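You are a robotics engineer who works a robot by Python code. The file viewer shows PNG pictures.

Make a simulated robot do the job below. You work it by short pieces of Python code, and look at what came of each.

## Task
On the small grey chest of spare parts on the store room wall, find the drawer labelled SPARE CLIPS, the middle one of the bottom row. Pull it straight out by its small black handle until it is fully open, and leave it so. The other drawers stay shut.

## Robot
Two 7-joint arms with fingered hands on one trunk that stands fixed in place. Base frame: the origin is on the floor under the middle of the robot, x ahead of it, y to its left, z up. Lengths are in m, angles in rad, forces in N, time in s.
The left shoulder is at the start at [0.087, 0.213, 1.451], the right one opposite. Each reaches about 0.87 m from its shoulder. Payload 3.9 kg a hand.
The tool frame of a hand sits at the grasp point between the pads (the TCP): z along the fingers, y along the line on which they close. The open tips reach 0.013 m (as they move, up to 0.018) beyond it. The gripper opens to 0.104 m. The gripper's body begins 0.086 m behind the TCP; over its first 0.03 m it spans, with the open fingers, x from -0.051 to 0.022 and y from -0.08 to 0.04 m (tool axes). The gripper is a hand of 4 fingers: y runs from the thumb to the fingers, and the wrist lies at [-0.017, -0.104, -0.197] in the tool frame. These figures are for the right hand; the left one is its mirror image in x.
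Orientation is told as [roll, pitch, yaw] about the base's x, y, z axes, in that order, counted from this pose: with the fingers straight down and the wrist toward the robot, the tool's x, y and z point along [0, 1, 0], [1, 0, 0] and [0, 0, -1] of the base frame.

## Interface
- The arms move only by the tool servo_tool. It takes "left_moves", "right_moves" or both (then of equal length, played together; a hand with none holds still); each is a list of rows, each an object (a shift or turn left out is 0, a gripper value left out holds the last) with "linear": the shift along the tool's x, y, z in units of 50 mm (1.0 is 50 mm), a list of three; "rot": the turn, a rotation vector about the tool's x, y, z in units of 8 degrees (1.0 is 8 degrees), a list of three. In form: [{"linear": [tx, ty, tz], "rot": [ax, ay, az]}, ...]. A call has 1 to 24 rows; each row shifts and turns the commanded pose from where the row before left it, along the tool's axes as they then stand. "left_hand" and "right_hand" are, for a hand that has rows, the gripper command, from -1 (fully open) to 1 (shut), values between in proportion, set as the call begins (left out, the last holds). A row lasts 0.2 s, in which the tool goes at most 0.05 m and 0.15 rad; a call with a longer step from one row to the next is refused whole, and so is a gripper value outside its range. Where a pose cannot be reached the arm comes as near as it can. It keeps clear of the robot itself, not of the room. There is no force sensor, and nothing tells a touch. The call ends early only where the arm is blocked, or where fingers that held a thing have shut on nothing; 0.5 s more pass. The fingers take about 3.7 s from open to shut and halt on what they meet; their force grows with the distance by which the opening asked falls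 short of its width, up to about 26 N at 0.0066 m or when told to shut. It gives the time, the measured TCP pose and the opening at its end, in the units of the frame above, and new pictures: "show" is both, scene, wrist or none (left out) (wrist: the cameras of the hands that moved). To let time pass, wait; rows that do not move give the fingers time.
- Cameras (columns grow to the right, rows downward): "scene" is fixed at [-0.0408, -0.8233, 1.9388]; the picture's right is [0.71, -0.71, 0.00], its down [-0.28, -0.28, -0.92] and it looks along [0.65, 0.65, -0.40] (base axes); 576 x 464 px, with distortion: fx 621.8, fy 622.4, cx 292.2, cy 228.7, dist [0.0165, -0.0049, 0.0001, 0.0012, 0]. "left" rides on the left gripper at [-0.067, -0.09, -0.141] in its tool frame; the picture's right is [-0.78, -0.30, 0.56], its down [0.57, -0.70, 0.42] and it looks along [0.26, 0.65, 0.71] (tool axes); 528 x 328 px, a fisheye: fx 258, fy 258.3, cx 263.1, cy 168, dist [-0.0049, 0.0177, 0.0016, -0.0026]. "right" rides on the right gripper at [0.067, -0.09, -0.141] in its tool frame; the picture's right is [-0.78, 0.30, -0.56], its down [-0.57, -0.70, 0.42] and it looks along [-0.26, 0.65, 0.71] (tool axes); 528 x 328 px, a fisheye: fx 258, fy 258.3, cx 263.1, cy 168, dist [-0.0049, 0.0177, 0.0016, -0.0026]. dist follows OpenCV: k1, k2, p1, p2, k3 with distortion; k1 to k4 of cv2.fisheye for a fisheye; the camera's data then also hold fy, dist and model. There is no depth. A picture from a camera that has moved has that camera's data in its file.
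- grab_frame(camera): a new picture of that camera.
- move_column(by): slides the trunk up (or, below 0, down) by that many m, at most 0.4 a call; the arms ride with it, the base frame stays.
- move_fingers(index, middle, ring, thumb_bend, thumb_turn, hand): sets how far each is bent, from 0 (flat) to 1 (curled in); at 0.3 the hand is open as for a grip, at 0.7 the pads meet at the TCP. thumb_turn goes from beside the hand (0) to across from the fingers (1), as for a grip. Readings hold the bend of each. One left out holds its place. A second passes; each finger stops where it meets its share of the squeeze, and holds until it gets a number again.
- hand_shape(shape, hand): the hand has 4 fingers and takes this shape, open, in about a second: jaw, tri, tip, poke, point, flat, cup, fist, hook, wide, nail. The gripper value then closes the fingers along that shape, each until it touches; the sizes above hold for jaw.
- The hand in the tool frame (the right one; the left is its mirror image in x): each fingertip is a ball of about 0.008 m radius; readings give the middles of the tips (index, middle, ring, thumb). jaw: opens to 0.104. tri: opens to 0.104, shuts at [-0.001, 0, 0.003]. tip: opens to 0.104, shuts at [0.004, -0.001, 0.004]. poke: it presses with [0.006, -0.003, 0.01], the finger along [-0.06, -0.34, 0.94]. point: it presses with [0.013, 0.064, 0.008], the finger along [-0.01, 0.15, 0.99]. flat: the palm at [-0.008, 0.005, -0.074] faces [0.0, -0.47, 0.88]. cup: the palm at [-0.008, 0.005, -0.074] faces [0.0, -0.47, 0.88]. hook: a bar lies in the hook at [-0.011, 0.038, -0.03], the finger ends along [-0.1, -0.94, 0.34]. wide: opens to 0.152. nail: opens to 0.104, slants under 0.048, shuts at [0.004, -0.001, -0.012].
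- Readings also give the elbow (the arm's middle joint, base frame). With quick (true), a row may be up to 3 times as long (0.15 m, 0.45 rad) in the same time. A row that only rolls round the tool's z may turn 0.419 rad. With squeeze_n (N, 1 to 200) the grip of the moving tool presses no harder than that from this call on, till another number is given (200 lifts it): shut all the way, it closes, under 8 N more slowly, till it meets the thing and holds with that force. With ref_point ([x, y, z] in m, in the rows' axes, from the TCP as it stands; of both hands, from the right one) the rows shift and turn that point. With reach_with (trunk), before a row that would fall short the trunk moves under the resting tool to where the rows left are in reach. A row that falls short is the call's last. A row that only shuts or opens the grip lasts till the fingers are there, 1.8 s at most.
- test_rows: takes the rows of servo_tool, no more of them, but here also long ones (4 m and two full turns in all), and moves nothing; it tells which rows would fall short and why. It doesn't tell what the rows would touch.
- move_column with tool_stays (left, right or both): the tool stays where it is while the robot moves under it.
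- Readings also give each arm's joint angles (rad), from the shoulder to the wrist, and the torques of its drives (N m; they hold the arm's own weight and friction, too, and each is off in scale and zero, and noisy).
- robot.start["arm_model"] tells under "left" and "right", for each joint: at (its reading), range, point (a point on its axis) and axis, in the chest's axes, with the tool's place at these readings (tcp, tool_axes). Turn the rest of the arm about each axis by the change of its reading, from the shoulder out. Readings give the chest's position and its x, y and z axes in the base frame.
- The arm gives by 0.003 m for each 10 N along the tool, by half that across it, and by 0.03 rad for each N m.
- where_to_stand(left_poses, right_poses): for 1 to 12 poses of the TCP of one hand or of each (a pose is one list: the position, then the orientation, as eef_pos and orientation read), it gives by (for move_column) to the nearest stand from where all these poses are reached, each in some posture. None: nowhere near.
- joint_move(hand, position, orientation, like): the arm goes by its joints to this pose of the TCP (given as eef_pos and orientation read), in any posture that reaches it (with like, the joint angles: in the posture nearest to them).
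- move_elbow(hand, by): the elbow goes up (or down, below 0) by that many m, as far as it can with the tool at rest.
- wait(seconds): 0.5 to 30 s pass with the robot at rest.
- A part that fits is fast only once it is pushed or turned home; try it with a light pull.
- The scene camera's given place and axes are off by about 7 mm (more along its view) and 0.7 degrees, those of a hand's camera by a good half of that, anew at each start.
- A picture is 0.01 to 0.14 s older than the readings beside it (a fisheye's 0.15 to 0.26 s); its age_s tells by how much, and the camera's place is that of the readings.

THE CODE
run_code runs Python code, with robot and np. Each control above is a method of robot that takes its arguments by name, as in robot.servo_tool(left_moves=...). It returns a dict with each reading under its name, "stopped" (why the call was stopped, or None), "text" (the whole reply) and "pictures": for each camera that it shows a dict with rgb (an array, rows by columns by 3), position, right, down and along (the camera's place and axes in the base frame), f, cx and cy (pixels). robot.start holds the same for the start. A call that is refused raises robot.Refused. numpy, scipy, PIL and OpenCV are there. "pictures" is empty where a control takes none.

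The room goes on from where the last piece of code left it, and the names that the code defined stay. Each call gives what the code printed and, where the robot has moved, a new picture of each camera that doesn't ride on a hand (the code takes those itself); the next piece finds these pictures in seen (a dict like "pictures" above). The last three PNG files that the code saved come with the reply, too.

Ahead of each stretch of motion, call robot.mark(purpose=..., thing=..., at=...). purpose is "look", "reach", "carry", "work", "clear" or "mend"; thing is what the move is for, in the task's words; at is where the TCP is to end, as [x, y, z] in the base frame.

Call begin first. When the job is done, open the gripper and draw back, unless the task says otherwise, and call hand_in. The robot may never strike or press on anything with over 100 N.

Request:
begin()

```text
The code runs in /workdir/runs/start0.
time_s: 0.0
left_eef_pos: [0.5067, -0.0075, 1.6985]
left_orientation: [0.0, 0.001, 0.001]
left_gripper_width: 0.1035
left_shape: jaw
left_bend: [0.3, 0.3, 0.3, 0.3, 0.98]
left_fingertips: [[-0.0119, 0.059, 0.0036], [0.0106, 0.0596, 0.0038], [0.0348, 0.0593, 0.0005], [-0.0006, -0.0606, 0.0012]]
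left_joint angles: [2.189, 0.656, -0.88, 1.257, 1.463, -2.011, 1.068]
left_joint torques: [14.25, 6.86, 4.81, -0.99, -0.98, 0.3, -0.18]
left_elbow: [0.2999, 0.2371, 1.6436]
right_eef_pos: [0.318, -0.429, 1.7607]
right_orientation: [0.001, 0.001, 0.0]
right_gripper_width: 0.1039
right_shape: jaw
right_bend: [0.3, 0.3, 0.3, 0.3, 0.98]
right_fingertips: [[0.0117, 0.0586, 0.003], [-0.0109, 0.0607, 0.0047], [-0.0344, 0.0583, -0.0001], [-0.0007, -0.0598, 0.0009]]
right_joint angles: [0.283, 2.403, 0.639, 1.087, 2.199, -1.976, 0.14]
right_joint torques: [2.1, 9.17, 4.53, -0.34, -0.51, 0.54, 0.0]
right_elbow: [0.0534, -0.4027, 1.6486]
trunk travel left (down, up): [-0.873, 0.067]
chest position: [-0.0001, -0.0005, 1.4206]
chest axes: [[1.0, 0.0, -0.0001], [0.0, 1.0, 0.0001], [0.0001, -0.0001, 1.0]]
at 0 s; pictures: scene
```

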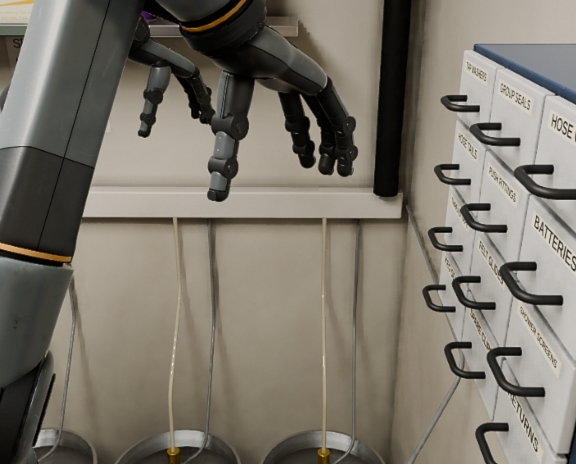

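```python
from PIL import Image
import cv2
print(robot.start.keys())
print(robot.start['arm_model'])
P={}
for c in ['scene','left','right']:
    r=robot.grab_frame(camera=c)
    p=r['pictures'][c]; P[c]=p
    print(c,{k:v for k,v in p.items() if k!='rgb'})
    im=Image.fromarray(p['rgb']); im.resize((im.width*2,im.height*2),Image.LANCZOS).save(f'{c}0.png')
```

```text
dict_keys(['stopped', 'text', 'time_s', 'left_eef_pos', 'left_orientation', 'left_gripper_width', 'left_shape', 'left_bend', 'left_fingertips', 'left_joint angles', 'left_joint torques', 'left_elbow', 'right_eef_pos', 'right_orientation', 'right_gripper_width', 'right_shape', 'right_bend', 'right_fingertips', 'right_joint angles', 'right_joint torques', 'right_elbow', 'trunk travel left (down, up)', 'chest position', 'chest axes', 'pictures', 'arm_model'])
{'left': {'at': [2.18934, 0.65607, -0.88, 1.25681, 1.46171, -2.0101, 1.06797], 'range': [[-1.15192, 2.96706], [-0.40143, 2.56563], [-2.56563, 2.56563], [0.03491, 2.51327], [-2.86234, 2.86234], [-2.00713, 2.00713], [-3.00197, 3.00197]], 'point': [[0.0698, 0.1537, 0.0001], [0.0865, 0.2136, 0.0311], [0.1528, 0.2286, 0.085], [0.3028, 0.237, 0.2239], [0.336, 0.1636, 0.3032], [0.4005, 0.0096, 0.4753], [0.4336, 0.0096, 0.4314]], 'axis': [[0.0, -0.9554, -0.2954], [-0.5799, -0.2407, 0.7783], [-0.7635, -0.1725, -0.6223], [0.628, -0.4231, -0.6532], [-0.0927, 0.7927, -0.6025], [-0.6998, -0.4823, -0.527], [-0.6017, 0.0003, 0.7987]], 'slides': [False, False, False, False, False, False, False], 'tcp': [0.5049, -0.0073, 0.2787], 'tool_axes': [[-0.0001, 1.0, -0.0004], [1.0, 0.0001, -0.0002], [-0.0002, -0.0004, -1.0]]}, 'right': {'at': [0.28309, 2.40384, 0.63844, 1.08699, 2.19911, -1.97624, 0.13998], 'range': [[-1.15192, 2.96706], [-0.40143, 2.56563], [-2.56563, 2.56563],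 [0.03491, 2.51327], [-2.86234, 2.86234], [-2.00713, 2.00713], [-3.00197, 3.00197]], 'point': [[0.0698, -0.1534, 0.0001], [0.0755, -0.2226, 0.0009], [0.0632, -0.2815, 0.0634], [0.0532, -0.4039, 0.227], [0.0941, -0.4148, 0.3319], [0.2145, -0.446, 0.5369], [0.2476, -0.446, 0.493]], 'axis': [[0.0, -0.9553, 0.2956], [-0.9602, -0.0826, -0.2669], [-0.142, -0.6785, 0.7207], [-0.7655, 0.5369, 0.3547], [0.4896, 0.1282, 0.8625], [0.1121, -0.9902, 0.0836], [0.6016, 0.0007, -0.7988]], 'slides': [False, False, False, False, False, False, False], 'tcp': [0.3188, -0.4291, 0.3403], 'tool_axes': [[-0.0007, 1.0, 0.0004], [1.0, 0.0007, -0.0003], [-0.0003, 0.0004, -1.0]]}}
scene {'position': array([-0.0408, -0.8233,  1.9388]), 'right': array([ 0.7091, -0.7051,  0.    ]), 'down': array([-0.2793, -0.2808, -0.9182]), 'along': array([ 0.6475,  0.6511, -0.396 ]), 'f': 621.8, 'cx': 292.2, 'cy': 228.7, 'fy': 622.4, 'dist': array([ 0.0165, -0.0049,  0.0001,  0.0012,  0.    ]), 'model': 'radial', 'age_s': 0.038}
left {'position': array([ 0.4149, -0.075 ,  1.8384]), 'right': array([-0.2965, -0.7772, -0.5551]), 'down': array([-0.7015,  0.5716, -0.4257]), 'along': array([ 0.648 ,  0.2633, -0.7147]), 'f': 258.0, 'cx': 263.1, 'cy': 168.0, 'fy': 258.3, 'dist': array([-0.0049,  0.0177,  0.0016, -0.0026]), 'model': 'fisheye', 'age_s': 0.21}
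right {'position': array([ 0.2296, -0.3632,  1.9022]), 'right': array([ 0.2966, -0.7765,  0.5559]), 'down': array([-0.702 , -0.572 , -0.4244]), 'along': array([ 0.6475, -0.2644, -0.7147]), 'f': 258.0, 'cx': 263.1, 'cy': 168.0, 'fy': 258.3, 'dist': array([-0.0049,  0.0177,  0.0016, -0.0026]), 'model': 'fisheye', 'age_s': 0.207}
at 0 s; pictures: scene0.png, left0.png, right0.png
```

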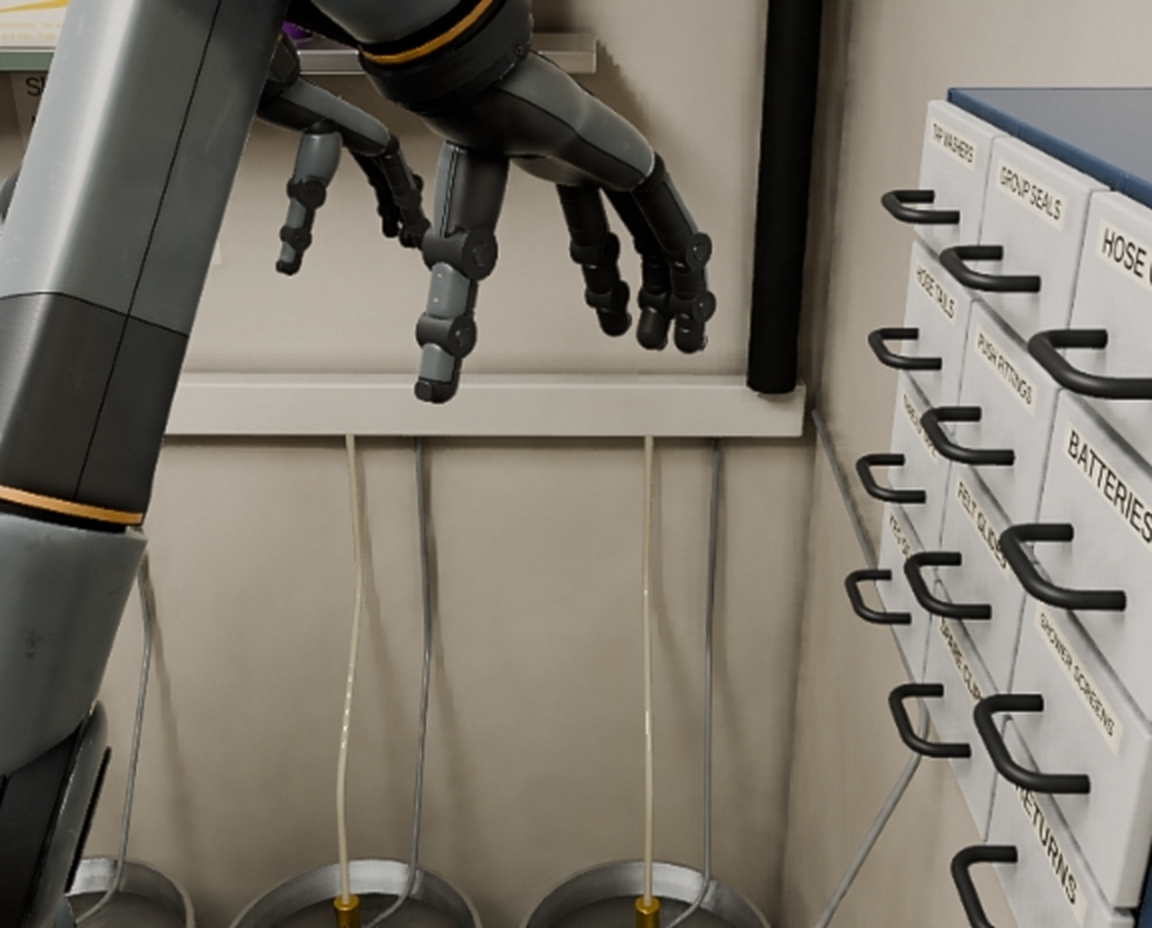

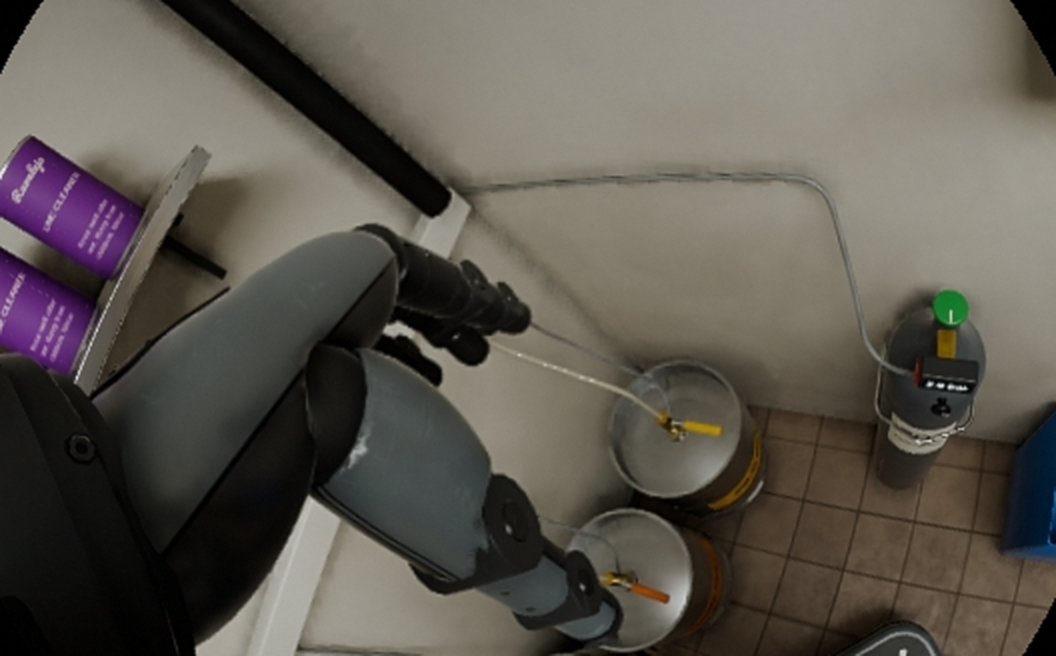

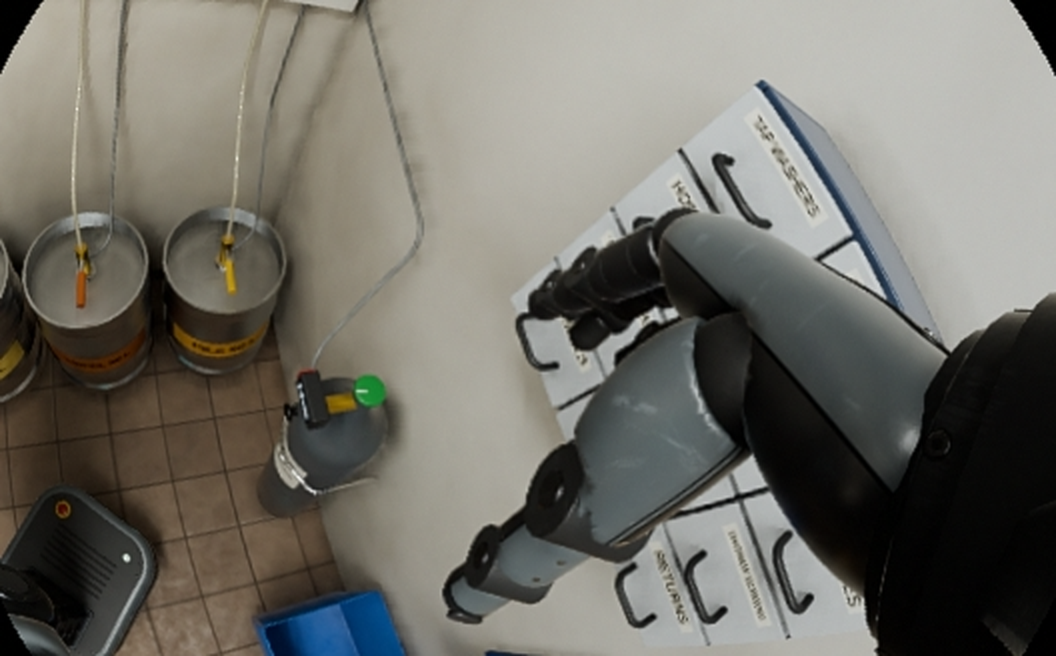

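```python
from PIL import ImageDraw
def crop(p,box,s,name,step=10):
    im=Image.fromarray(p['rgb']).crop(box); im=im.resize((im.width*s,im.height*s),Image.BICUBIC)
    d=ImageDraw.Draw(im)
    for x in range((box[0]//step+1)*step,box[2],step):
        X=(x-box[0]+0.5)*s; d.line([(X,0),(X,8)],fill='red'); d.text((X-8,9),str(x),fill='red')
        for y in range((box[1]//step+1)*step,box[3],step):
            Y=(y-box[1]+0.5)*s; d.ellipse([X-1,Y-1,X+1,Y+1],fill='red')
    for y in range((box[1]//step+1)*step,box[3],step):
        Y=(y-box[1]+0.5)*s; d.line([(0,Y),(8,Y)],fill='red'); d.text((10,Y-5),str(y),fill='red')
    im.save(name)
crop(P['scene'],(410,30,576,250),6,'a.png')
crop(P['scene'],(410,250,576,464),6,'b.png')
crop(P['right'],(240,30,480,328),5,'c.png')
```

```text
at 0 s; pictures: a.png, b.png, c.png
```

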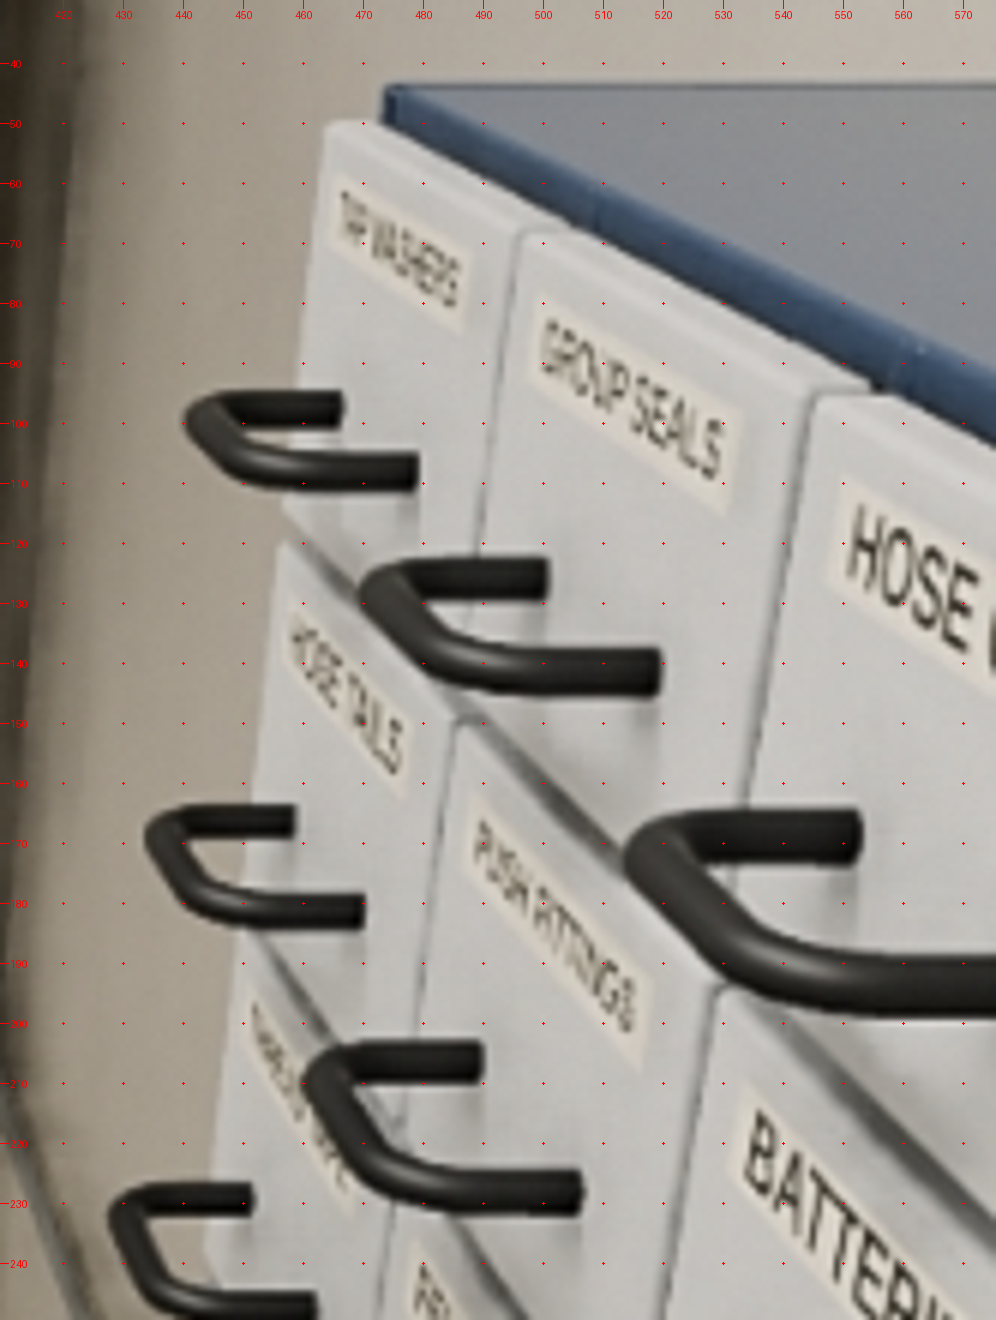

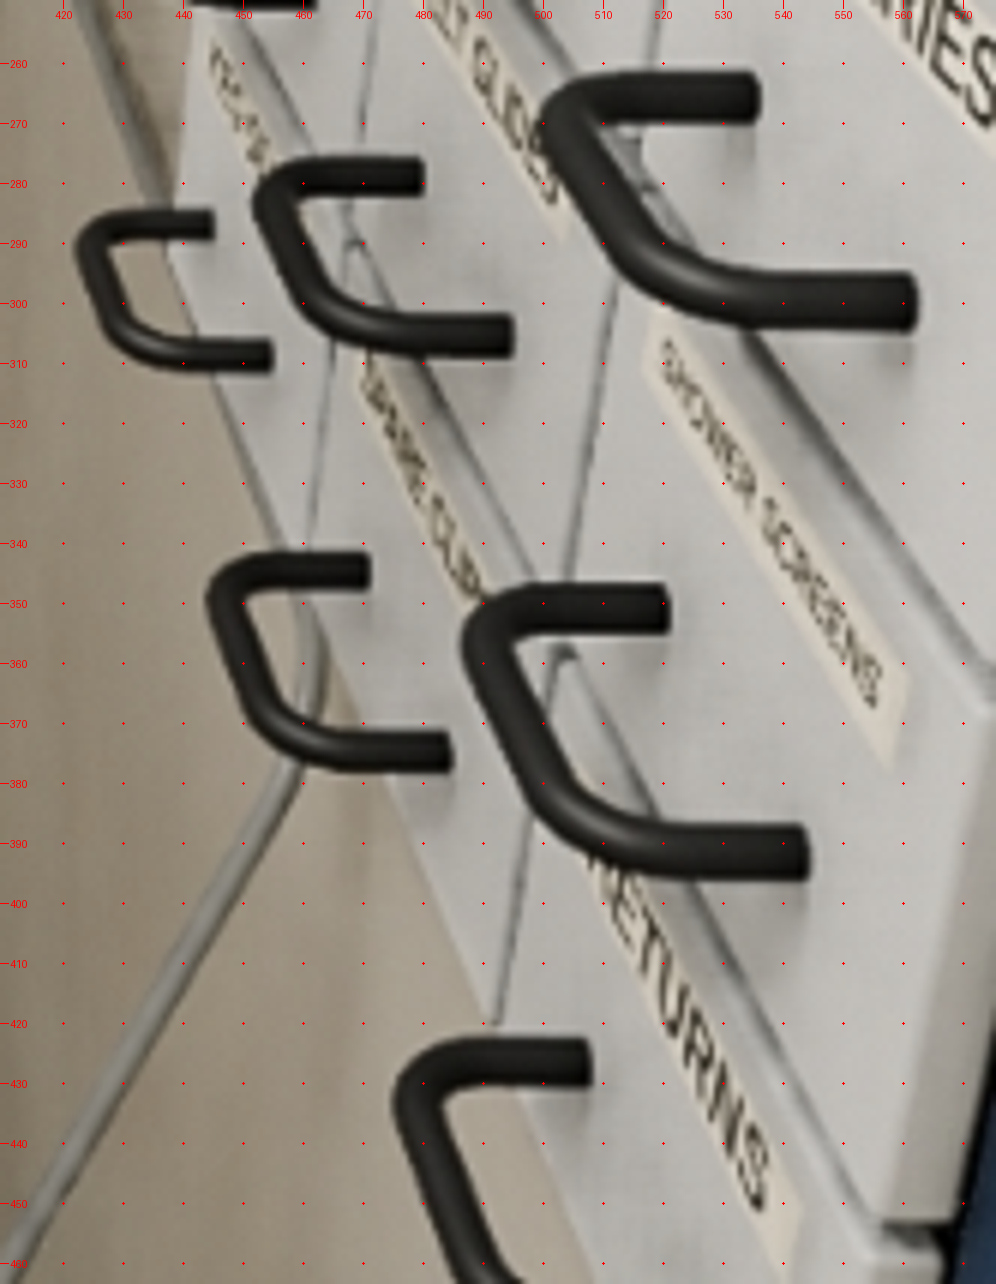

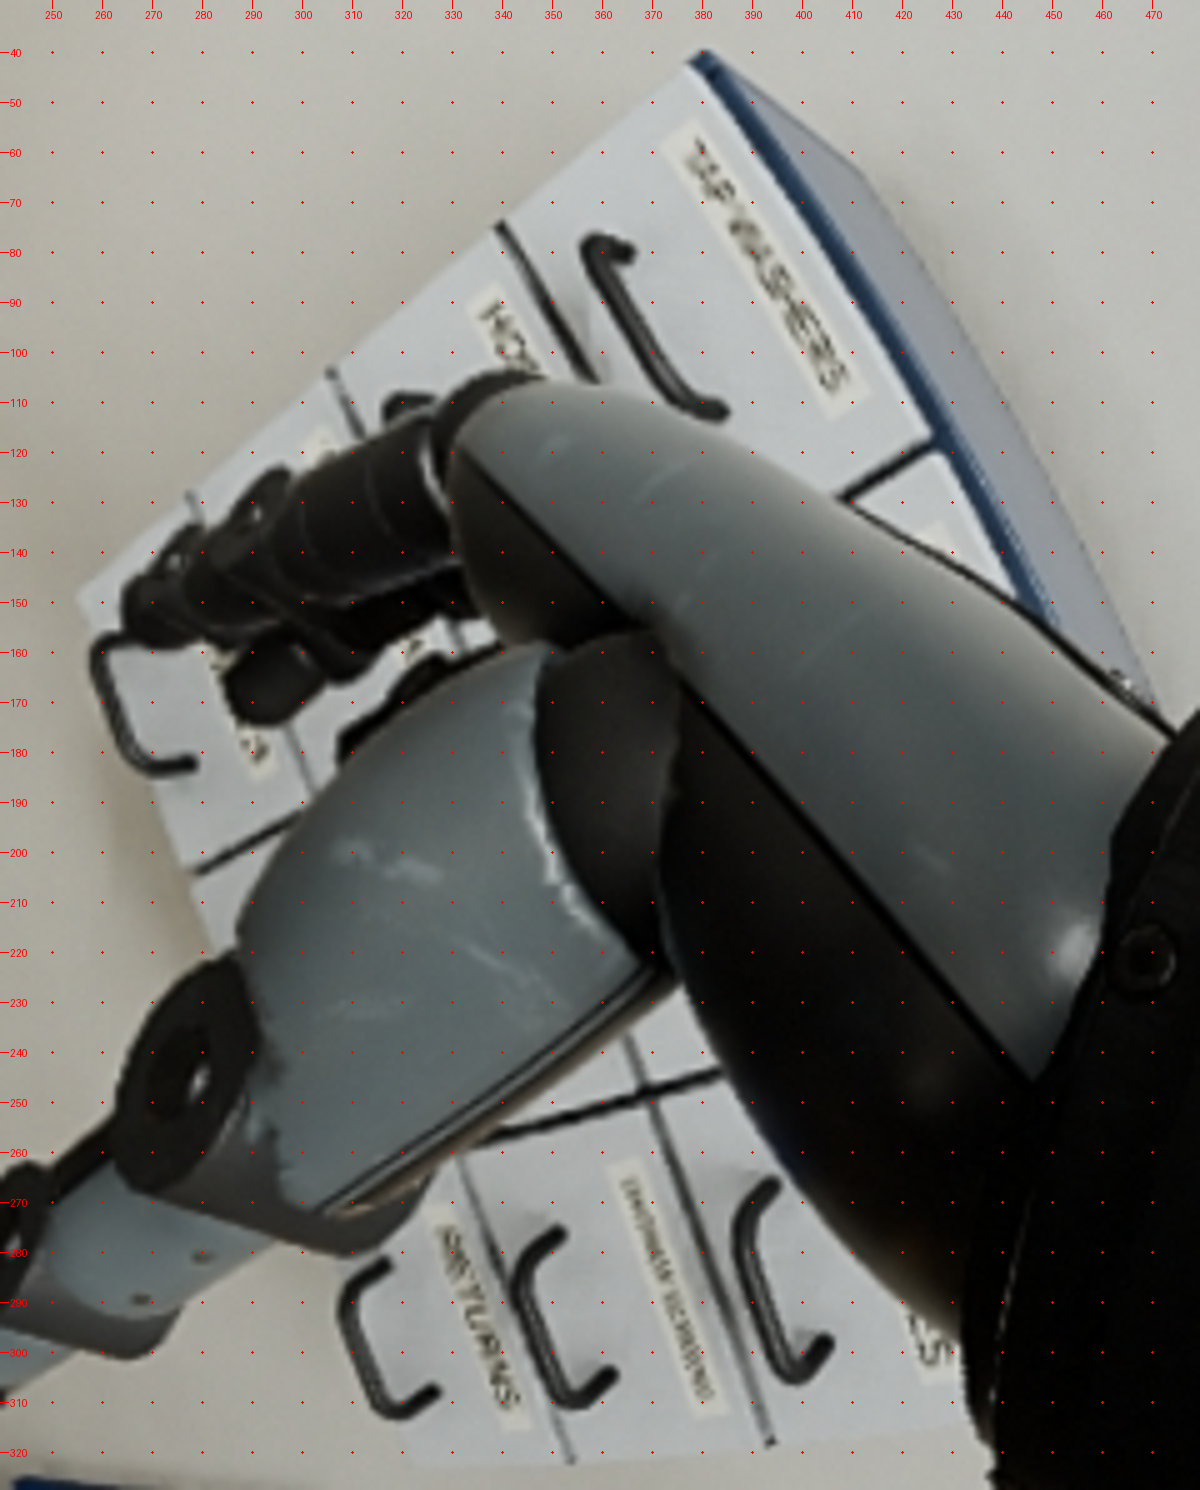

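```python
from scipy.optimize import least_squares
from scipy.spatial.transform import Rotation as Rot
def proj(p,X,dp=np.zeros(3),dr=np.zeros(3)):
    X=np.atleast_2d(X).astype(float)
    R=np.array([p['right'],p['down'],p['along']]); 
    Xc=(X-np.array(p['position'])-dp)@R.T
    Xc=Rot.from_rotvec(dr).apply(Xc)
    K=np.array([[p['f'],0,p['cx']],[0,p['fy'],p['cy']],[0,0,1]])
    if p['model']=='fisheye':
        r=np.hypot(Xc[:,0],Xc[:,1]); th=np.arctan2(r,Xc[:,2]); k=p['dist']
        td=th*(1+k[0]*th**2+k[1]*th**4+k[2]*th**6+k[3]*th**8)
        return np.c_[p['f']*td*Xc[:,0]/r+p['cx'],p['fy']*td*Xc[:,1]/r+p['cy']]
    return cv2.projectPoints(Xc,np.zeros(3),np.zeros(3),K,np.array(p['dist']))[0].reshape(-1,2)
def ray(p,uv):
    K=np.array([[p['f'],0,p['cx']],[0,p['fy'],p['cy']],[0,0,1]])
    a=np.array(uv,float).reshape(1,1,2)
    n=(cv2.fisheye.undistortPoints(a,K,np.array(p['dist'])) if p['model']=='fisheye' else cv2.undistortPoints(a,K,np.array(p['dist']))).ravel()
    d=n[0]*np.array(p['right'])+n[1]*np.array(p['down'])+np.array(p['along'])
    return np.array(p['position']),d/np.linalg.norm(d)
S={(0,0,0):(466.3,97.7),(0,0,1):(479,108),(0,1,0):(458.5,166.3),(0,1,1):(470,181.4),(0,2,0):(451.5,229.3),(0,2,1):(462,247.7),(0,3,0):(445,287),(0,3,1):(454.7,308.8),
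(1,0,0):(500.6,125.8),(1,0,1):(519.2,141.4),(1,1,0):(489.7,206.3),(1,1,1):(506.2,228.3),(1,2,0):(479.8,278.8),(1,2,1):(494.8,305.4),(1,3,0):(470.8,344.6),(1,3,1):(484.4,374.7),
(2,0,0):(552.5,168.8),(2,1,0):(535.5,265.6),(2,1,1):(561.6,299.6),(2,2,0):(520.6,350.9),(2,2,1):(543.8,391.5),(2,3,0):(507.6,426.5)}
S={k:(v[0]-0.4,v[1]) for k,v in S.items()}
Rr={(0,0,0):(364.5,80),(0,0,1):(383.5,111.7),(0,3,1):(277.8,182.2),(2,3,0):(316.3,282.5),(2,3,1):(326.2,307.8),(2,2,0):(351.3,276.2),(2,2,1):(361.5,304.4),(2,1,0):(393.8,266.5),(2,1,1):(404.5,298.2)}
def foot(m,k):
    c,r,s=k; yaw=m[3]; n=np.array([np.cos(yaw),np.sin(yaw),0]); u=np.array([np.sin(yaw),-np.cos(yaw),0]) # n into the chest, u to the right
    return m[:3]+u*((c-1)*m[4]+(s-.5)*m[6])+np.array([0,0,(3-r)*m[5]])
def tool_R(o):
    return Rot.from_euler('xyz',o).as_matrix()@np.array([[0,1,0],[1,0,0],[0,0,-1.]]).T
st=robot.start
tipsR=np.array(st['right_eef_pos'])+np.array(st['right_fingertips'])@tool_R(st['right_orientation']).T
tipsL=np.array(st['left_eef_pos'])+np.array(st['left_fingertips'])@tool_R(st['left_orientation']).T
print(proj(P['scene'],tipsR),proj(P['scene'],tipsL),proj(P['right'],tipsR))
def res(x):
    m=x[:7]
    a=proj(P['scene'],[foot(m,k) for k in S],x[7:10],x[10:13])-np.array(list(S.values()))
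    b=proj(P['right'],[foot(m,k) for k in Rr],x[13:16],x[16:19])-np.array(list(Rr.values()))
    return np.r_[a.ravel()/.4,b.ravel()/.5,x[7:10]/.005,x[10:13]/.008,x[13:16]/.003,x[16:19]/.005]
x0=np.r_[.35,-.65,1.5,-.78,.13,.08,.06,np.zeros(12)]
s=least_squares(res,x0); np.set_printoptions(precision=4,suppress=True)
print(s.x,s.cost,np.sqrt(np.diag(np.linalg.inv(s.jac.T@s.jac)))[:7])
crop(P['scene'],(130,90,370,215),5,'a.png')
```

```text
[[302.1614032  162.73045255]
 [320.62672939 169.01817455]
 [337.65261528 170.18549446]
 [213.99287591 193.16690557]] [[208.21428156 123.48314303]
 [200.09471075 121.21106348]
 [191.03011742 116.85473869]
 [140.6057542  133.98851685]] [[269.46087259 154.78005749]
 [289.19071918 169.49134359]
 [311.87764344 184.46156758]
 [230.90570503 300.89031441]]
[ 0.4495 -0.5875  1.5776 -0.7852  0.1208  0.0756  0.0503  0.0018 -0.001
  0.0007  0.0028  0.0043  0.0026 -0.0007  0.0004 -0.0003 -0.0003 -0.0013
 -0.0037] 2.9246550356925765 [0.0046 0.0031 0.0048 0.0054 0.0014 0.0009 0.0006]
at 0 s; pictures: a.png
```

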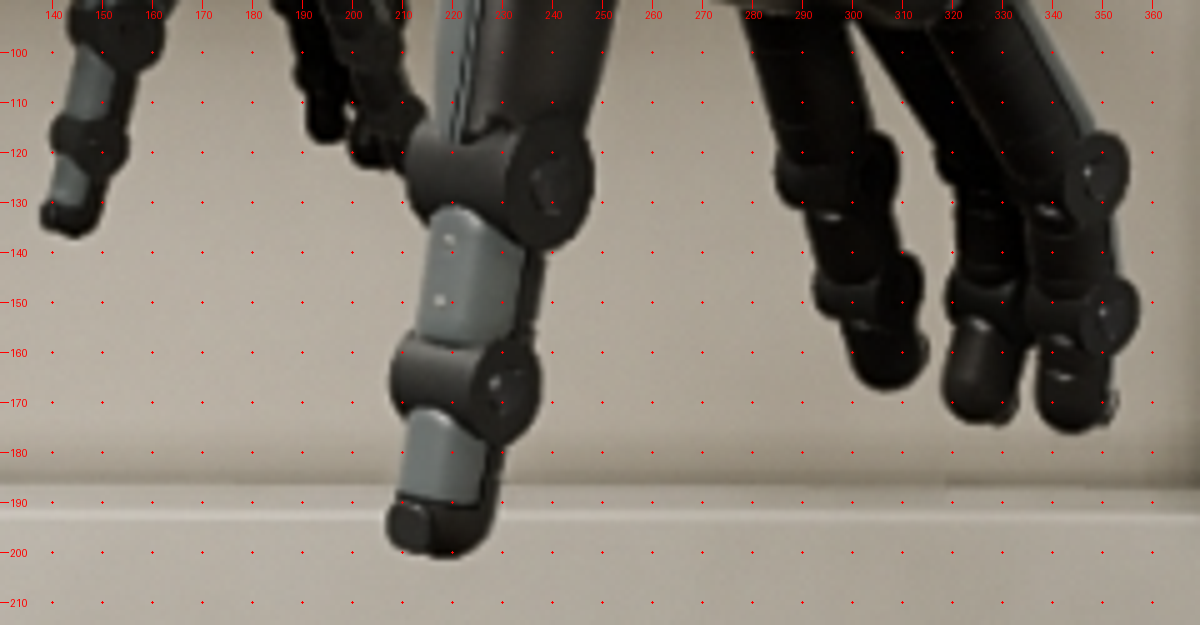

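```python
T3=np.r_[tipsR,tipsL[[1,2,3]]]; T2=np.array([(306.5,160),(325,167),(344,168.5),(218.5,192),(204,118.5),(194.5,113.5),(144,131.5)])
def res2(x):
    return np.r_[res(x),(proj(P['scene'],T3,x[7:10],x[10:13])-T2).ravel()/1.2]
s=least_squares(res2,s.x); X=s.x; m=X[:7]
print(X,s.cost,np.sqrt(np.diag(np.linalg.inv(s.jac.T@s.jac)))[:7])
n=np.array([np.cos(m[3]),np.sin(m[3]),0]); u=np.array([np.sin(m[3]),-np.cos(m[3]),0]); up=np.array([0,0,1.])
for so in [.024,.026,.028,.03]:
    print(so,proj(P['scene'],[m[:3]-n*so, m[:3]-n*so+u*m[4]+up*m[5]],X[7:10],X[10:13]))
print('px per m',np.linalg.norm(np.diff(proj(P['scene'],[m[:3],m[:3]+n*.01]),axis=0))*100)
crop(P['right'],(200,130,330,328),6,'c.png')
```

```text
[ 0.4454 -0.5844  1.5781 -0.7844  0.1197  0.0751  0.0499  0.0015  0.0037
 -0.0009  0.0037  0.0046  0.0024 -0.0024  0.0012 -0.0017  0.0008  0.0005
 -0.0045] 5.400376582435581 [0.0032 0.0018 0.0027 0.0025 0.0011 0.0007 0.0005]
0.024 [[452.2743 358.9237]
 [499.0646 369.8829]]
0.026 [[450.2184 358.9102]
 [496.3888 369.8633]]
0.028 [[448.1628 358.8967]
 [493.7136 369.8438]]
0.03 [[446.1075 358.8832]
 [491.0388 369.8244]]
px per m 1021.5742144253508
at 0 s; pictures: c.png
```

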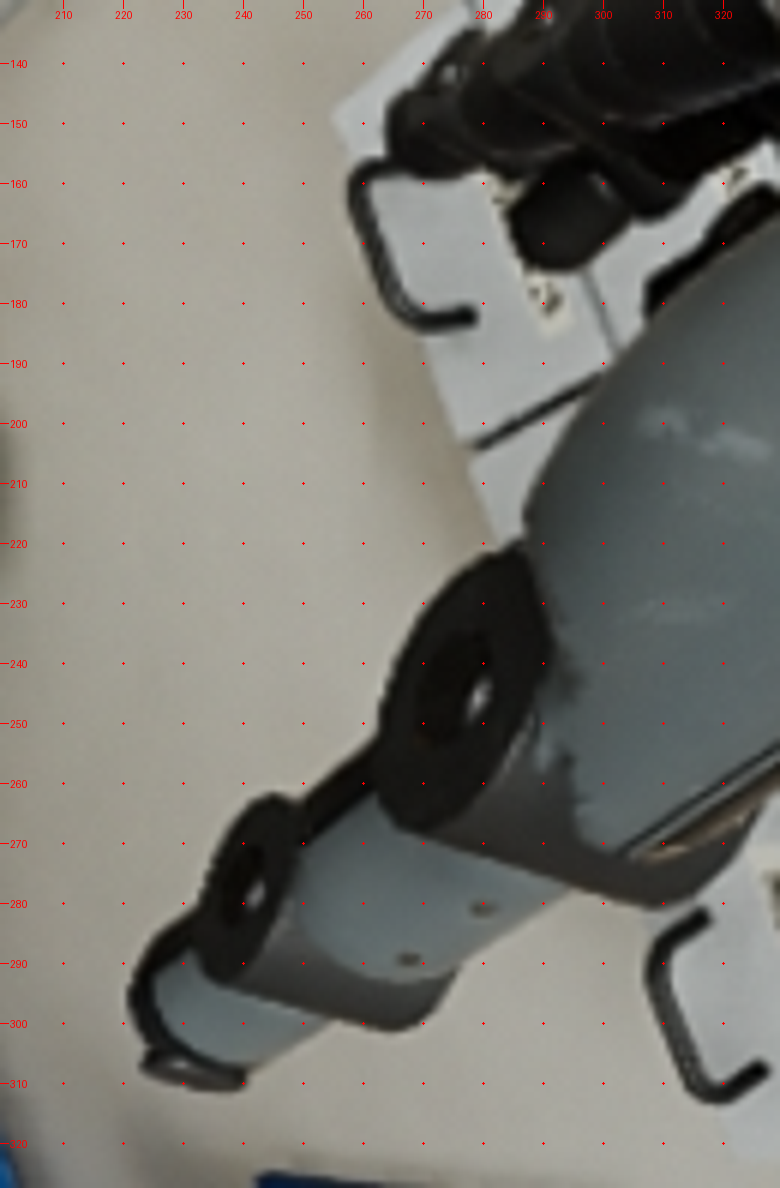

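```python
H=m[:3]-n*.026; print(H)
def onplane(p,uv,p0,nn):
    o,d=ray(p,uv); return o+d*((p0-o)@nn)/(d@nn)
def loc(Xw): return (np.array(Xw)-m[:3])@np.array([u,n,up]).T
side=m[:3]-u*0.185
print(loc(onplane(P['right'],(380.5,39.5),side,u)),loc(onplane(P['right'],(411,63),side,u)))
c=onplane(P['right'],(380.5,39.5),m[:3]+n*.012,n); print(loc(c), loc(onplane(P['right'],(411,63),c,up)),loc(onplane(P['right'],(411,63),c,u)))
R0=np.array([[0,1,0],[1,0,0],[0,0,-1.]]).T
def ori(R): return Rot.from_matrix(R@R0.T).as_euler('xyz')
def Rg(pitch):
    z=n*np.cos(pitch)-up*np.sin(pitch); x=-u; y=np.cross(z,x); return np.c_[x,y,z]
for pit in [0.02,0.2,0.4]:
    R=Rg(pit); o=ori(R)
    poses=[list(map(float,np.r_[H-n*d,o])) for d in [0,.05,.1,.15,.2]]
    print(pit,o,robot.where_to_stand(right_poses=poses)['text'])
```

```text
[ 0.427  -0.5661  1.5781]
[-0.185   0.0156  0.2756] [-0.185   0.1518  0.2769]
[-0.183   0.012   0.2761] [-0.1881  0.1596  0.2761] [-0.183   0.1467  0.2775]
0.02 [ 0.     -1.5508 -0.7844] by: -0.2
0.2 [ 0.     -1.3708 -0.7844] by: -0.2
0.4 [-0.     -1.1708 -0.7844] by: -0.1
at 0 s; pictures: scene
```

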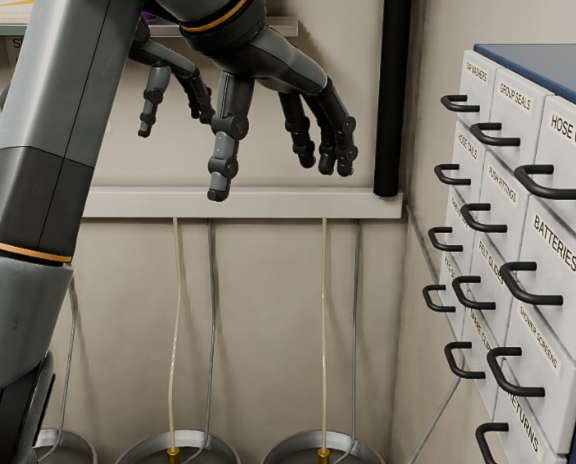

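```python
def rows_between(p0,Ra,p1,Rb,N=None,step=.04,ang=.13,ease=False):
    p0=np.array(p0,float);p1=np.array(p1,float)
    rv=Rot.from_matrix(Ra.T@Rb).as_rotvec()
    if N is None: N=max(1,int(np.ceil(max(np.linalg.norm(p1-p0)/step,np.linalg.norm(rv)/ang))))
    rows=[];pp=p0;Rp=Ra
    for i in range(1,N+1):
        t=i/N
        p=p0+(p1-p0)*t; R=Ra@Rot.from_rotvec(rv*t).as_matrix()
        rows.append({'linear':list(map(float,Rp.T@(p-pp)/.05)),'rot':list(map(float,Rot.from_matrix(Rp.T@R).as_rotvec()/np.radians(8)))})
        pp=p;Rp=R
    return rows
am=st['arm_model']['right']
def fk(q):
    Rm=np.eye(3);t=np.zeros(3);pts=[];axs=[]
    for i in range(7):
        a=np.array(am['axis'][i]);a/=np.linalg.norm(a);p=np.array(am['point'][i])
        pts.append(Rm@p+t);axs.append(Rm@a)
        Ri=Rot.from_rotvec(a*(q[i]-am['at'][i])).as_matrix()
        t=Rm@(p-Ri@p)+t;Rm=Rm@Ri
    return Rm@np.array(am['tcp'])+t,Rm@np.array(am['tool_axes']).T,np.array(pts),np.array(axs)
lo,hi=np.array(am['range']).T
def ik(p,R,q0):
    f=lambda q:np.r_[(fk(q)[0]-p)*100,Rot.from_matrix(fk(q)[1].T@R).as_rotvec()*30,(q-q0)*.3,(q-(lo+hi)/2)/(hi-lo)*.3]
    s=least_squares(f,np.clip(q0,lo+1e-4,hi-1e-4),bounds=(lo,hi));return s.x,np.linalg.norm(s.fun[:6])
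for dz in [-.2,-.26]:
    p0=np.array(st['right_eef_pos'])+[0,0,dz]; Ra=tool_R(st['right_orientation']); G=Rg(0.0)
    pre=H-n*.07
    rows=rows_between(p0,Ra,pre,G)+rows_between(pre,G,H,G,N=2)+rows_between(H,G,H-n*.18,G,N=6)
    print(dz,len(rows),robot.test_rows(right_moves=rows)['text'])
    ch=np.array(st['chest position'])+[0,0,dz]; q=np.array(am['at']);p=p0.copy();R=Ra
    for r in rows:
        p=p+R@np.array(r['linear'])*.05;R=R@Rot.from_rotvec(np.array(r['rot'])*np.radians(8)).as_matrix()
        q,e=ik(p-ch,R,q);print(q.round(2),round(e,2),(fk(q)[2][3]+ch).round(2))
```

```text
-0.2 22 every row is in reach
right fingertips at the last pose, as now bent (base frame): [[0.311, -0.433, 1.837], [0.296, -0.45, 1.838], [0.276, -0.464, 1.837], [0.302, -0.44, 1.718]]
[ 0.4   2.32  0.62  1.24  2.08 -1.91  0.21] 0.0 [ 0.05 -0.42  1.43]
[ 0.51  2.22  0.61  1.38  1.94 -1.86  0.27] 0.0 [ 0.04 -0.44  1.41]
[ 0.6   2.12  0.6   1.51  1.79 -1.84  0.32] 0.0 [ 0.05 -0.46  1.39]
[ 0.67  2.01  0.62  1.63  1.62 -1.83  0.37] 0.0 [ 0.07 -0.48  1.37]
[ 0.71  1.89  0.64  1.75  1.45 -1.83  0.39] 0.0 [ 0.09 -0.49  1.34]
[ 0.72  1.79  0.67  1.85  1.28 -1.82  0.4 ] 0.0 [ 0.1  -0.5   1.32]
[ 0.71  1.69  0.7   1.94  1.12 -1.79  0.4 ] 0.0 [ 0.12 -0.5   1.3 ]
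[ 0.68  1.6   0.72  2.02  0.96 -1.75  0.39] 0.0 [ 0.14 -0.5   1.28]
[ 0.65  1.51  0.74  2.1   0.8  -1.69  0.39] 0.0 [ 0.15 -0.5   1.26]
[ 0.61  1.43  0.74  2.16  0.64 -1.61  0.39] 0.0 [ 0.16 -0.5   1.23]
[ 0.58  1.35  0.72  2.21  0.48 -1.51  0.39] 0.0 [ 0.17 -0.5   1.21]
[ 0.54  1.26  0.7   2.24  0.31 -1.4   0.41] 0.0 [ 0.18 -0.49  1.19]
[ 0.52  1.18  0.66  2.25  0.13 -1.27  0.44] 0.0 [ 0.18 -0.49  1.16]
[ 0.51  1.09  0.62  2.24 -0.06 -1.13  0.48] 0.0 [ 0.19 -0.48  1.14]
[ 0.52  1.07  0.59  2.14 -0.09 -1.03  0.49] 0.0 [ 0.2  -0.47  1.14]
[ 0.55  1.05  0.57  2.03 -0.12 -0.94  0.49] 0.0 [ 0.21 -0.47  1.13]
[ 0.54  1.05  0.59  2.12 -0.1  -1.02  0.47] 0.0 [ 0.21 -0.47  1.13]
[ 0.55  1.05  0.6   2.21 -0.08 -1.11  0.44] 0.0 [ 0.2  -0.47  1.14]
[ 0.56  1.07  0.61  2.29 -0.06 -1.2   0.43] 0.0 [ 0.21 -0.47  1.14]
[ 0.58  1.09  0.61  2.36 -0.03 -1.3   0.41] 0.0 [ 0.21 -0.47  1.15]
[ 0.62  1.12  0.61  2.43 -0.01 -1.4   0.4 ] 0.0 [ 0.21 -0.48  1.16]
[ 0.66  1.16  0.6   2.48  0.02 -1.51  0.4 ] 0.0 [ 0.21 -0.48  1.17]
-0.26 22 every row is in reach
right fingertips at the last pose, as now bent (base frame): [[0.311, -0.433, 1.897], [0.296, -0.45, 1.898], [0.276, -0.464, 1.897], [0.301, -0.44, 1.778]]
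[ 0.38  2.34  0.63  1.21  2.09 -1.91  0.19] 0.0 [ 0.05 -0.42  1.37]
[ 0.47  2.27  0.61  1.32  1.97 -1.85  0.24] 0.0 [ 0.04 -0.43  1.36]
[ 0.56  2.19  0.6   1.44  1.84 -1.8   0.29] 0.0 [ 0.04 -0.45  1.34]
[ 0.63  2.11  0.6   1.54  1.69 -1.77  0.34] 0.0 [ 0.05 -0.46  1.33]
[ 0.69  2.02  0.6   1.65  1.54 -1.75  0.37] 0.0 [ 0.06 -0.48  1.31]
[ 0.72  1.92  0.61  1.74  1.37 -1.74  0.39] 0.0 [ 0.08 -0.49  1.29]
[ 0.74  1.83  0.63  1.82  1.21 -1.71  0.41] 0.0 [ 0.1  -0.49  1.27]
[ 0.73  1.75  0.64  1.9   1.05 -1.68  0.41] 0.0 [ 0.11 -0.5   1.25]
[ 0.72  1.67  0.65  1.96  0.89 -1.62  0.42] 0.0 [ 0.13 -0.5   1.24]
[ 0.69  1.59  0.65  2.02  0.73 -1.56  0.42] 0.0 [ 0.14 -0.5   1.22]
[ 0.67  1.52  0.64  2.06  0.57 -1.48  0.44] 0.0 [ 0.15 -0.5   1.2 ]
[ 0.65  1.45  0.62  2.08  0.4  -1.38  0.46] 0.0 [ 0.16 -0.5   1.18]
[ 0.63  1.38  0.59  2.09  0.22 -1.28  0.49] 0.0 [ 0.17 -0.5   1.16]
[ 0.63  1.31  0.55  2.08  0.04 -1.16  0.54] 0.0 [ 0.19 -0.49  1.14]
[ 0.65  1.28  0.51  1.99  0.   -1.06  0.55] 0.0 [ 0.19 -0.49  1.14]
[ 0.68  1.26  0.47  1.88 -0.03 -0.97  0.55] 0.0 [ 0.2  -0.49  1.14]
[ 0.68  1.25  0.5   1.97 -0.01 -1.05  0.52] 0.0 [ 0.2  -0.49  1.14]
[ 0.69  1.26  0.51  2.05  0.02 -1.14  0.49] 0.0 [ 0.2  -0.49  1.14]
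[ 0.71  1.27  0.52  2.13  0.04 -1.23  0.47] 0.0 [ 0.2  -0.49  1.14]
[ 0.74  1.29  0.53  2.2   0.06 -1.32  0.46] 0.0 [ 0.2  -0.49  1.15]
[ 0.78  1.31  0.52  2.25  0.09 -1.42  0.45] 0.0 [ 0.2  -0.49  1.16]
[ 0.83  1.36  0.51  2.31  0.13 -1.51  0.46] 0.0 [ 0.2  -0.49  1.18]
at 0 s; pictures: scene
```

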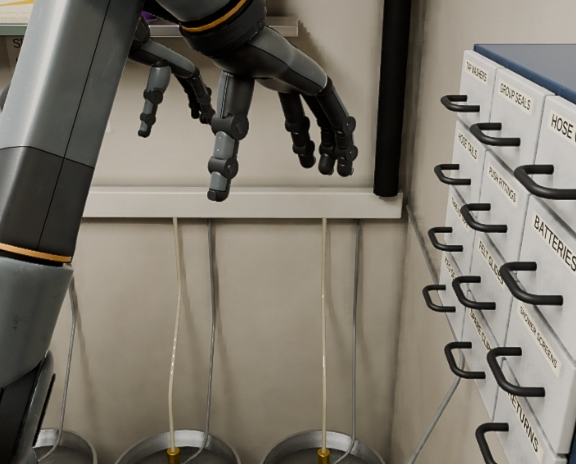

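```python
crop(P['right'],(100,260,300,328),6,'a.png'); crop(P['left'],(420,130,528,328),6,'b.png')
def tri(rs):
    A=sum(np.eye(3)-np.outer(d,d) for o,d in rs); b=sum((np.eye(3)-np.outer(d,d))@o for o,d in rs)
    x=np.linalg.solve(A,b); return x,[round(float(np.linalg.norm(np.cross(x-o,d))),4) for o,d in rs]
for a in [(127,309),(189,295)]:
    for b in [(502,275),(508,232),(527,205)]:
        print(a,b,tri([ray(P['right'],a),ray(P['left'],b)]))
print(tri([ray(P['right'],(184.5,195)),ray(P['left'],(475,153))]))
```

```text
(127, 309) (502, 275) (array([ 0.1955, -0.5526,  0.0802]), [0.0027, 0.0027])
(127, 309) (508, 232) (array([ 0.3023, -0.4833,  0.7567]), [0.0927, 0.0927])
(127, 309) (527, 205) (array([ 0.318 , -0.437 ,  1.1355]), [0.102, 0.102])
(189, 295) (502, 275) (array([ 0.3267, -0.3872,  1.2727]), [0.154, 0.154])
(189, 295) (508, 232) (array([ 0.425, -0.76 ,  0.254]), [0.0909, 0.0909])
(189, 295) (527, 205) (array([ 0.4323, -0.7818,  0.4499]), [0.0096, 0.0096])
(array([ 0.6411, -0.4327,  1.0927]), [0.0016, 0.0016])
at 0 s; pictures: a.png, b.png
```

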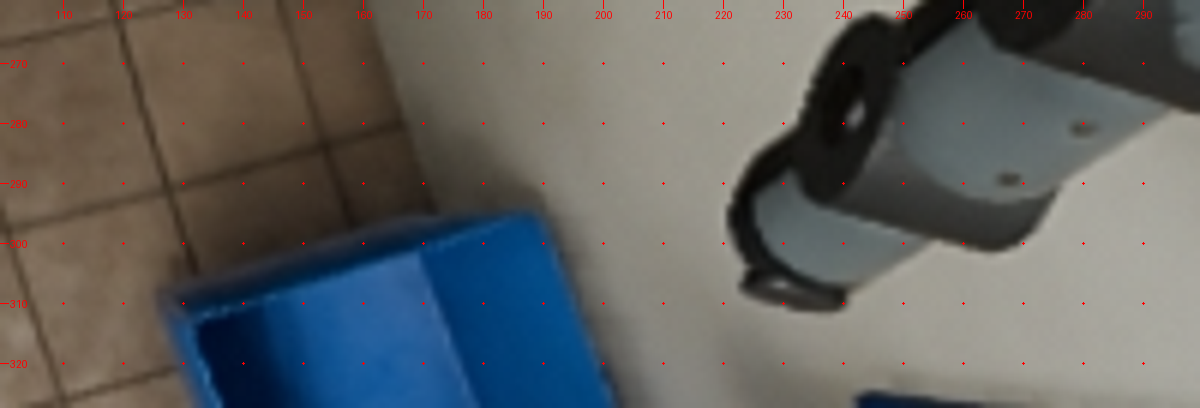

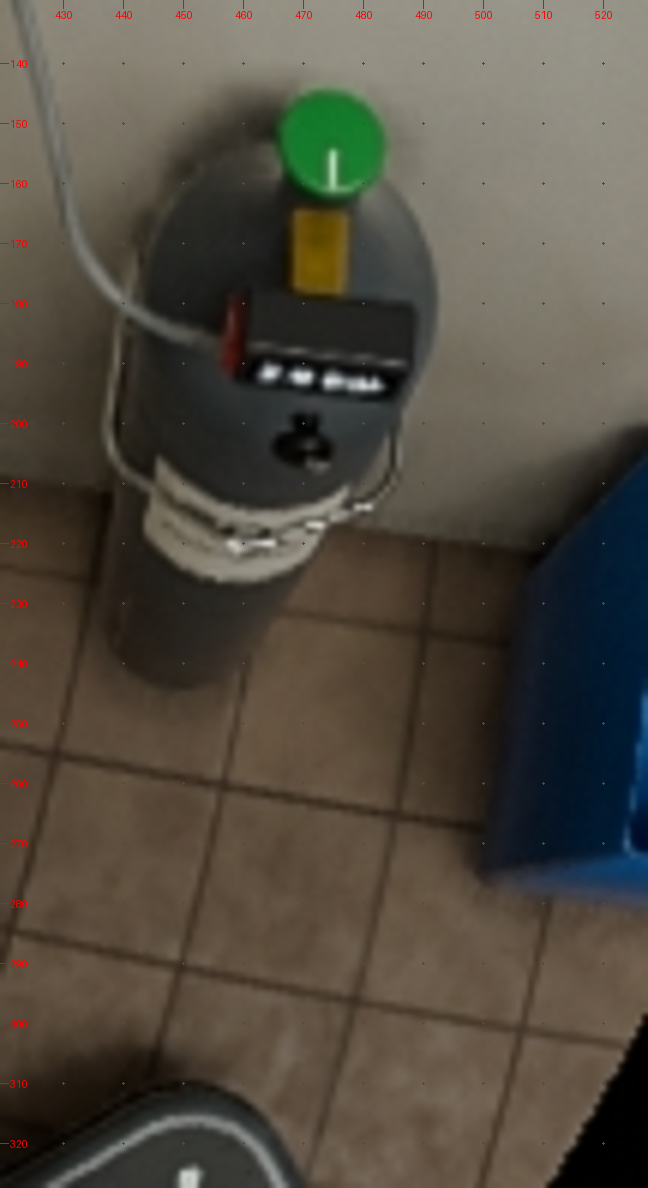

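```python
def show(r):
    print('stopped',r['stopped'],'t',r['time_s'])
    for k in ['right_eef_pos','right_orientation','right_gripper_width','right_bend','right_fingertips','right_joint angles','right_joint torques','right_elbow','chest position']: print(k,r[k])
    print('loc(u,n,z)',loc(r['right_eef_pos']))
G=Rg(0.0); pre=H-n*.06
robot.mark(purpose='reach',thing='handle of the SPARE CLIPS drawer',at=list(map(float,pre)))
r=robot.move_column(by=-0.22)
r=robot.hand_shape(shape='tri',hand='right'); show(r)
p=robot.grab_frame(camera='right')['pictures']['right']; P['r1']=p
def big(p,name,s=2):
    im=Image.fromarray(p['rgb']); im.resize((im.width*s,im.height*s),Image.LANCZOS).save(name)
big(p,'a.png')
rows=rows_between(r['right_eef_pos'],tool_R(r['right_orientation']),pre,G)
print(len(rows),robot.test_rows(right_moves=rows)['text'])
```

```text
stopped None t 4.2
right_eef_pos [0.3183, -0.4287, 1.5404]
right_orientation [0.001, 0.001, 0.0]
right_gripper_width 0.1039
right_bend [0.3, 0.3, 0.92, 0.3, 0.98]
right_fingertips [[0.0117, 0.0586, 0.003], [-0.0109, 0.0607, 0.0047], [-0.0296, -0.0083, -0.0493], [-0.0007, -0.0598, 0.0009]]
right_joint angles [0.288, 2.4, 0.639, 1.094, 2.197, -1.976, 0.143]
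right_joint torques [2.22, 8.68, 4.48, -0.24, -0.51, 0.52, 0.0]
right_elbow [0.0554, -0.4032, 1.4281]
chest position [-0.0005, 0.0005, 1.1998]
loc(u,n,z) [-0.0205 -0.1999 -0.0377]
14 every row is in reach
right fingertips at the last pose, as now bent (base frame): [[0.396, -0.518, 1.637], [0.38, -0.535, 1.638], [0.33, -0.511, 1.57], [0.386, -0.525, 1.518]]
at 4 s; pictures: scene, a.png
```

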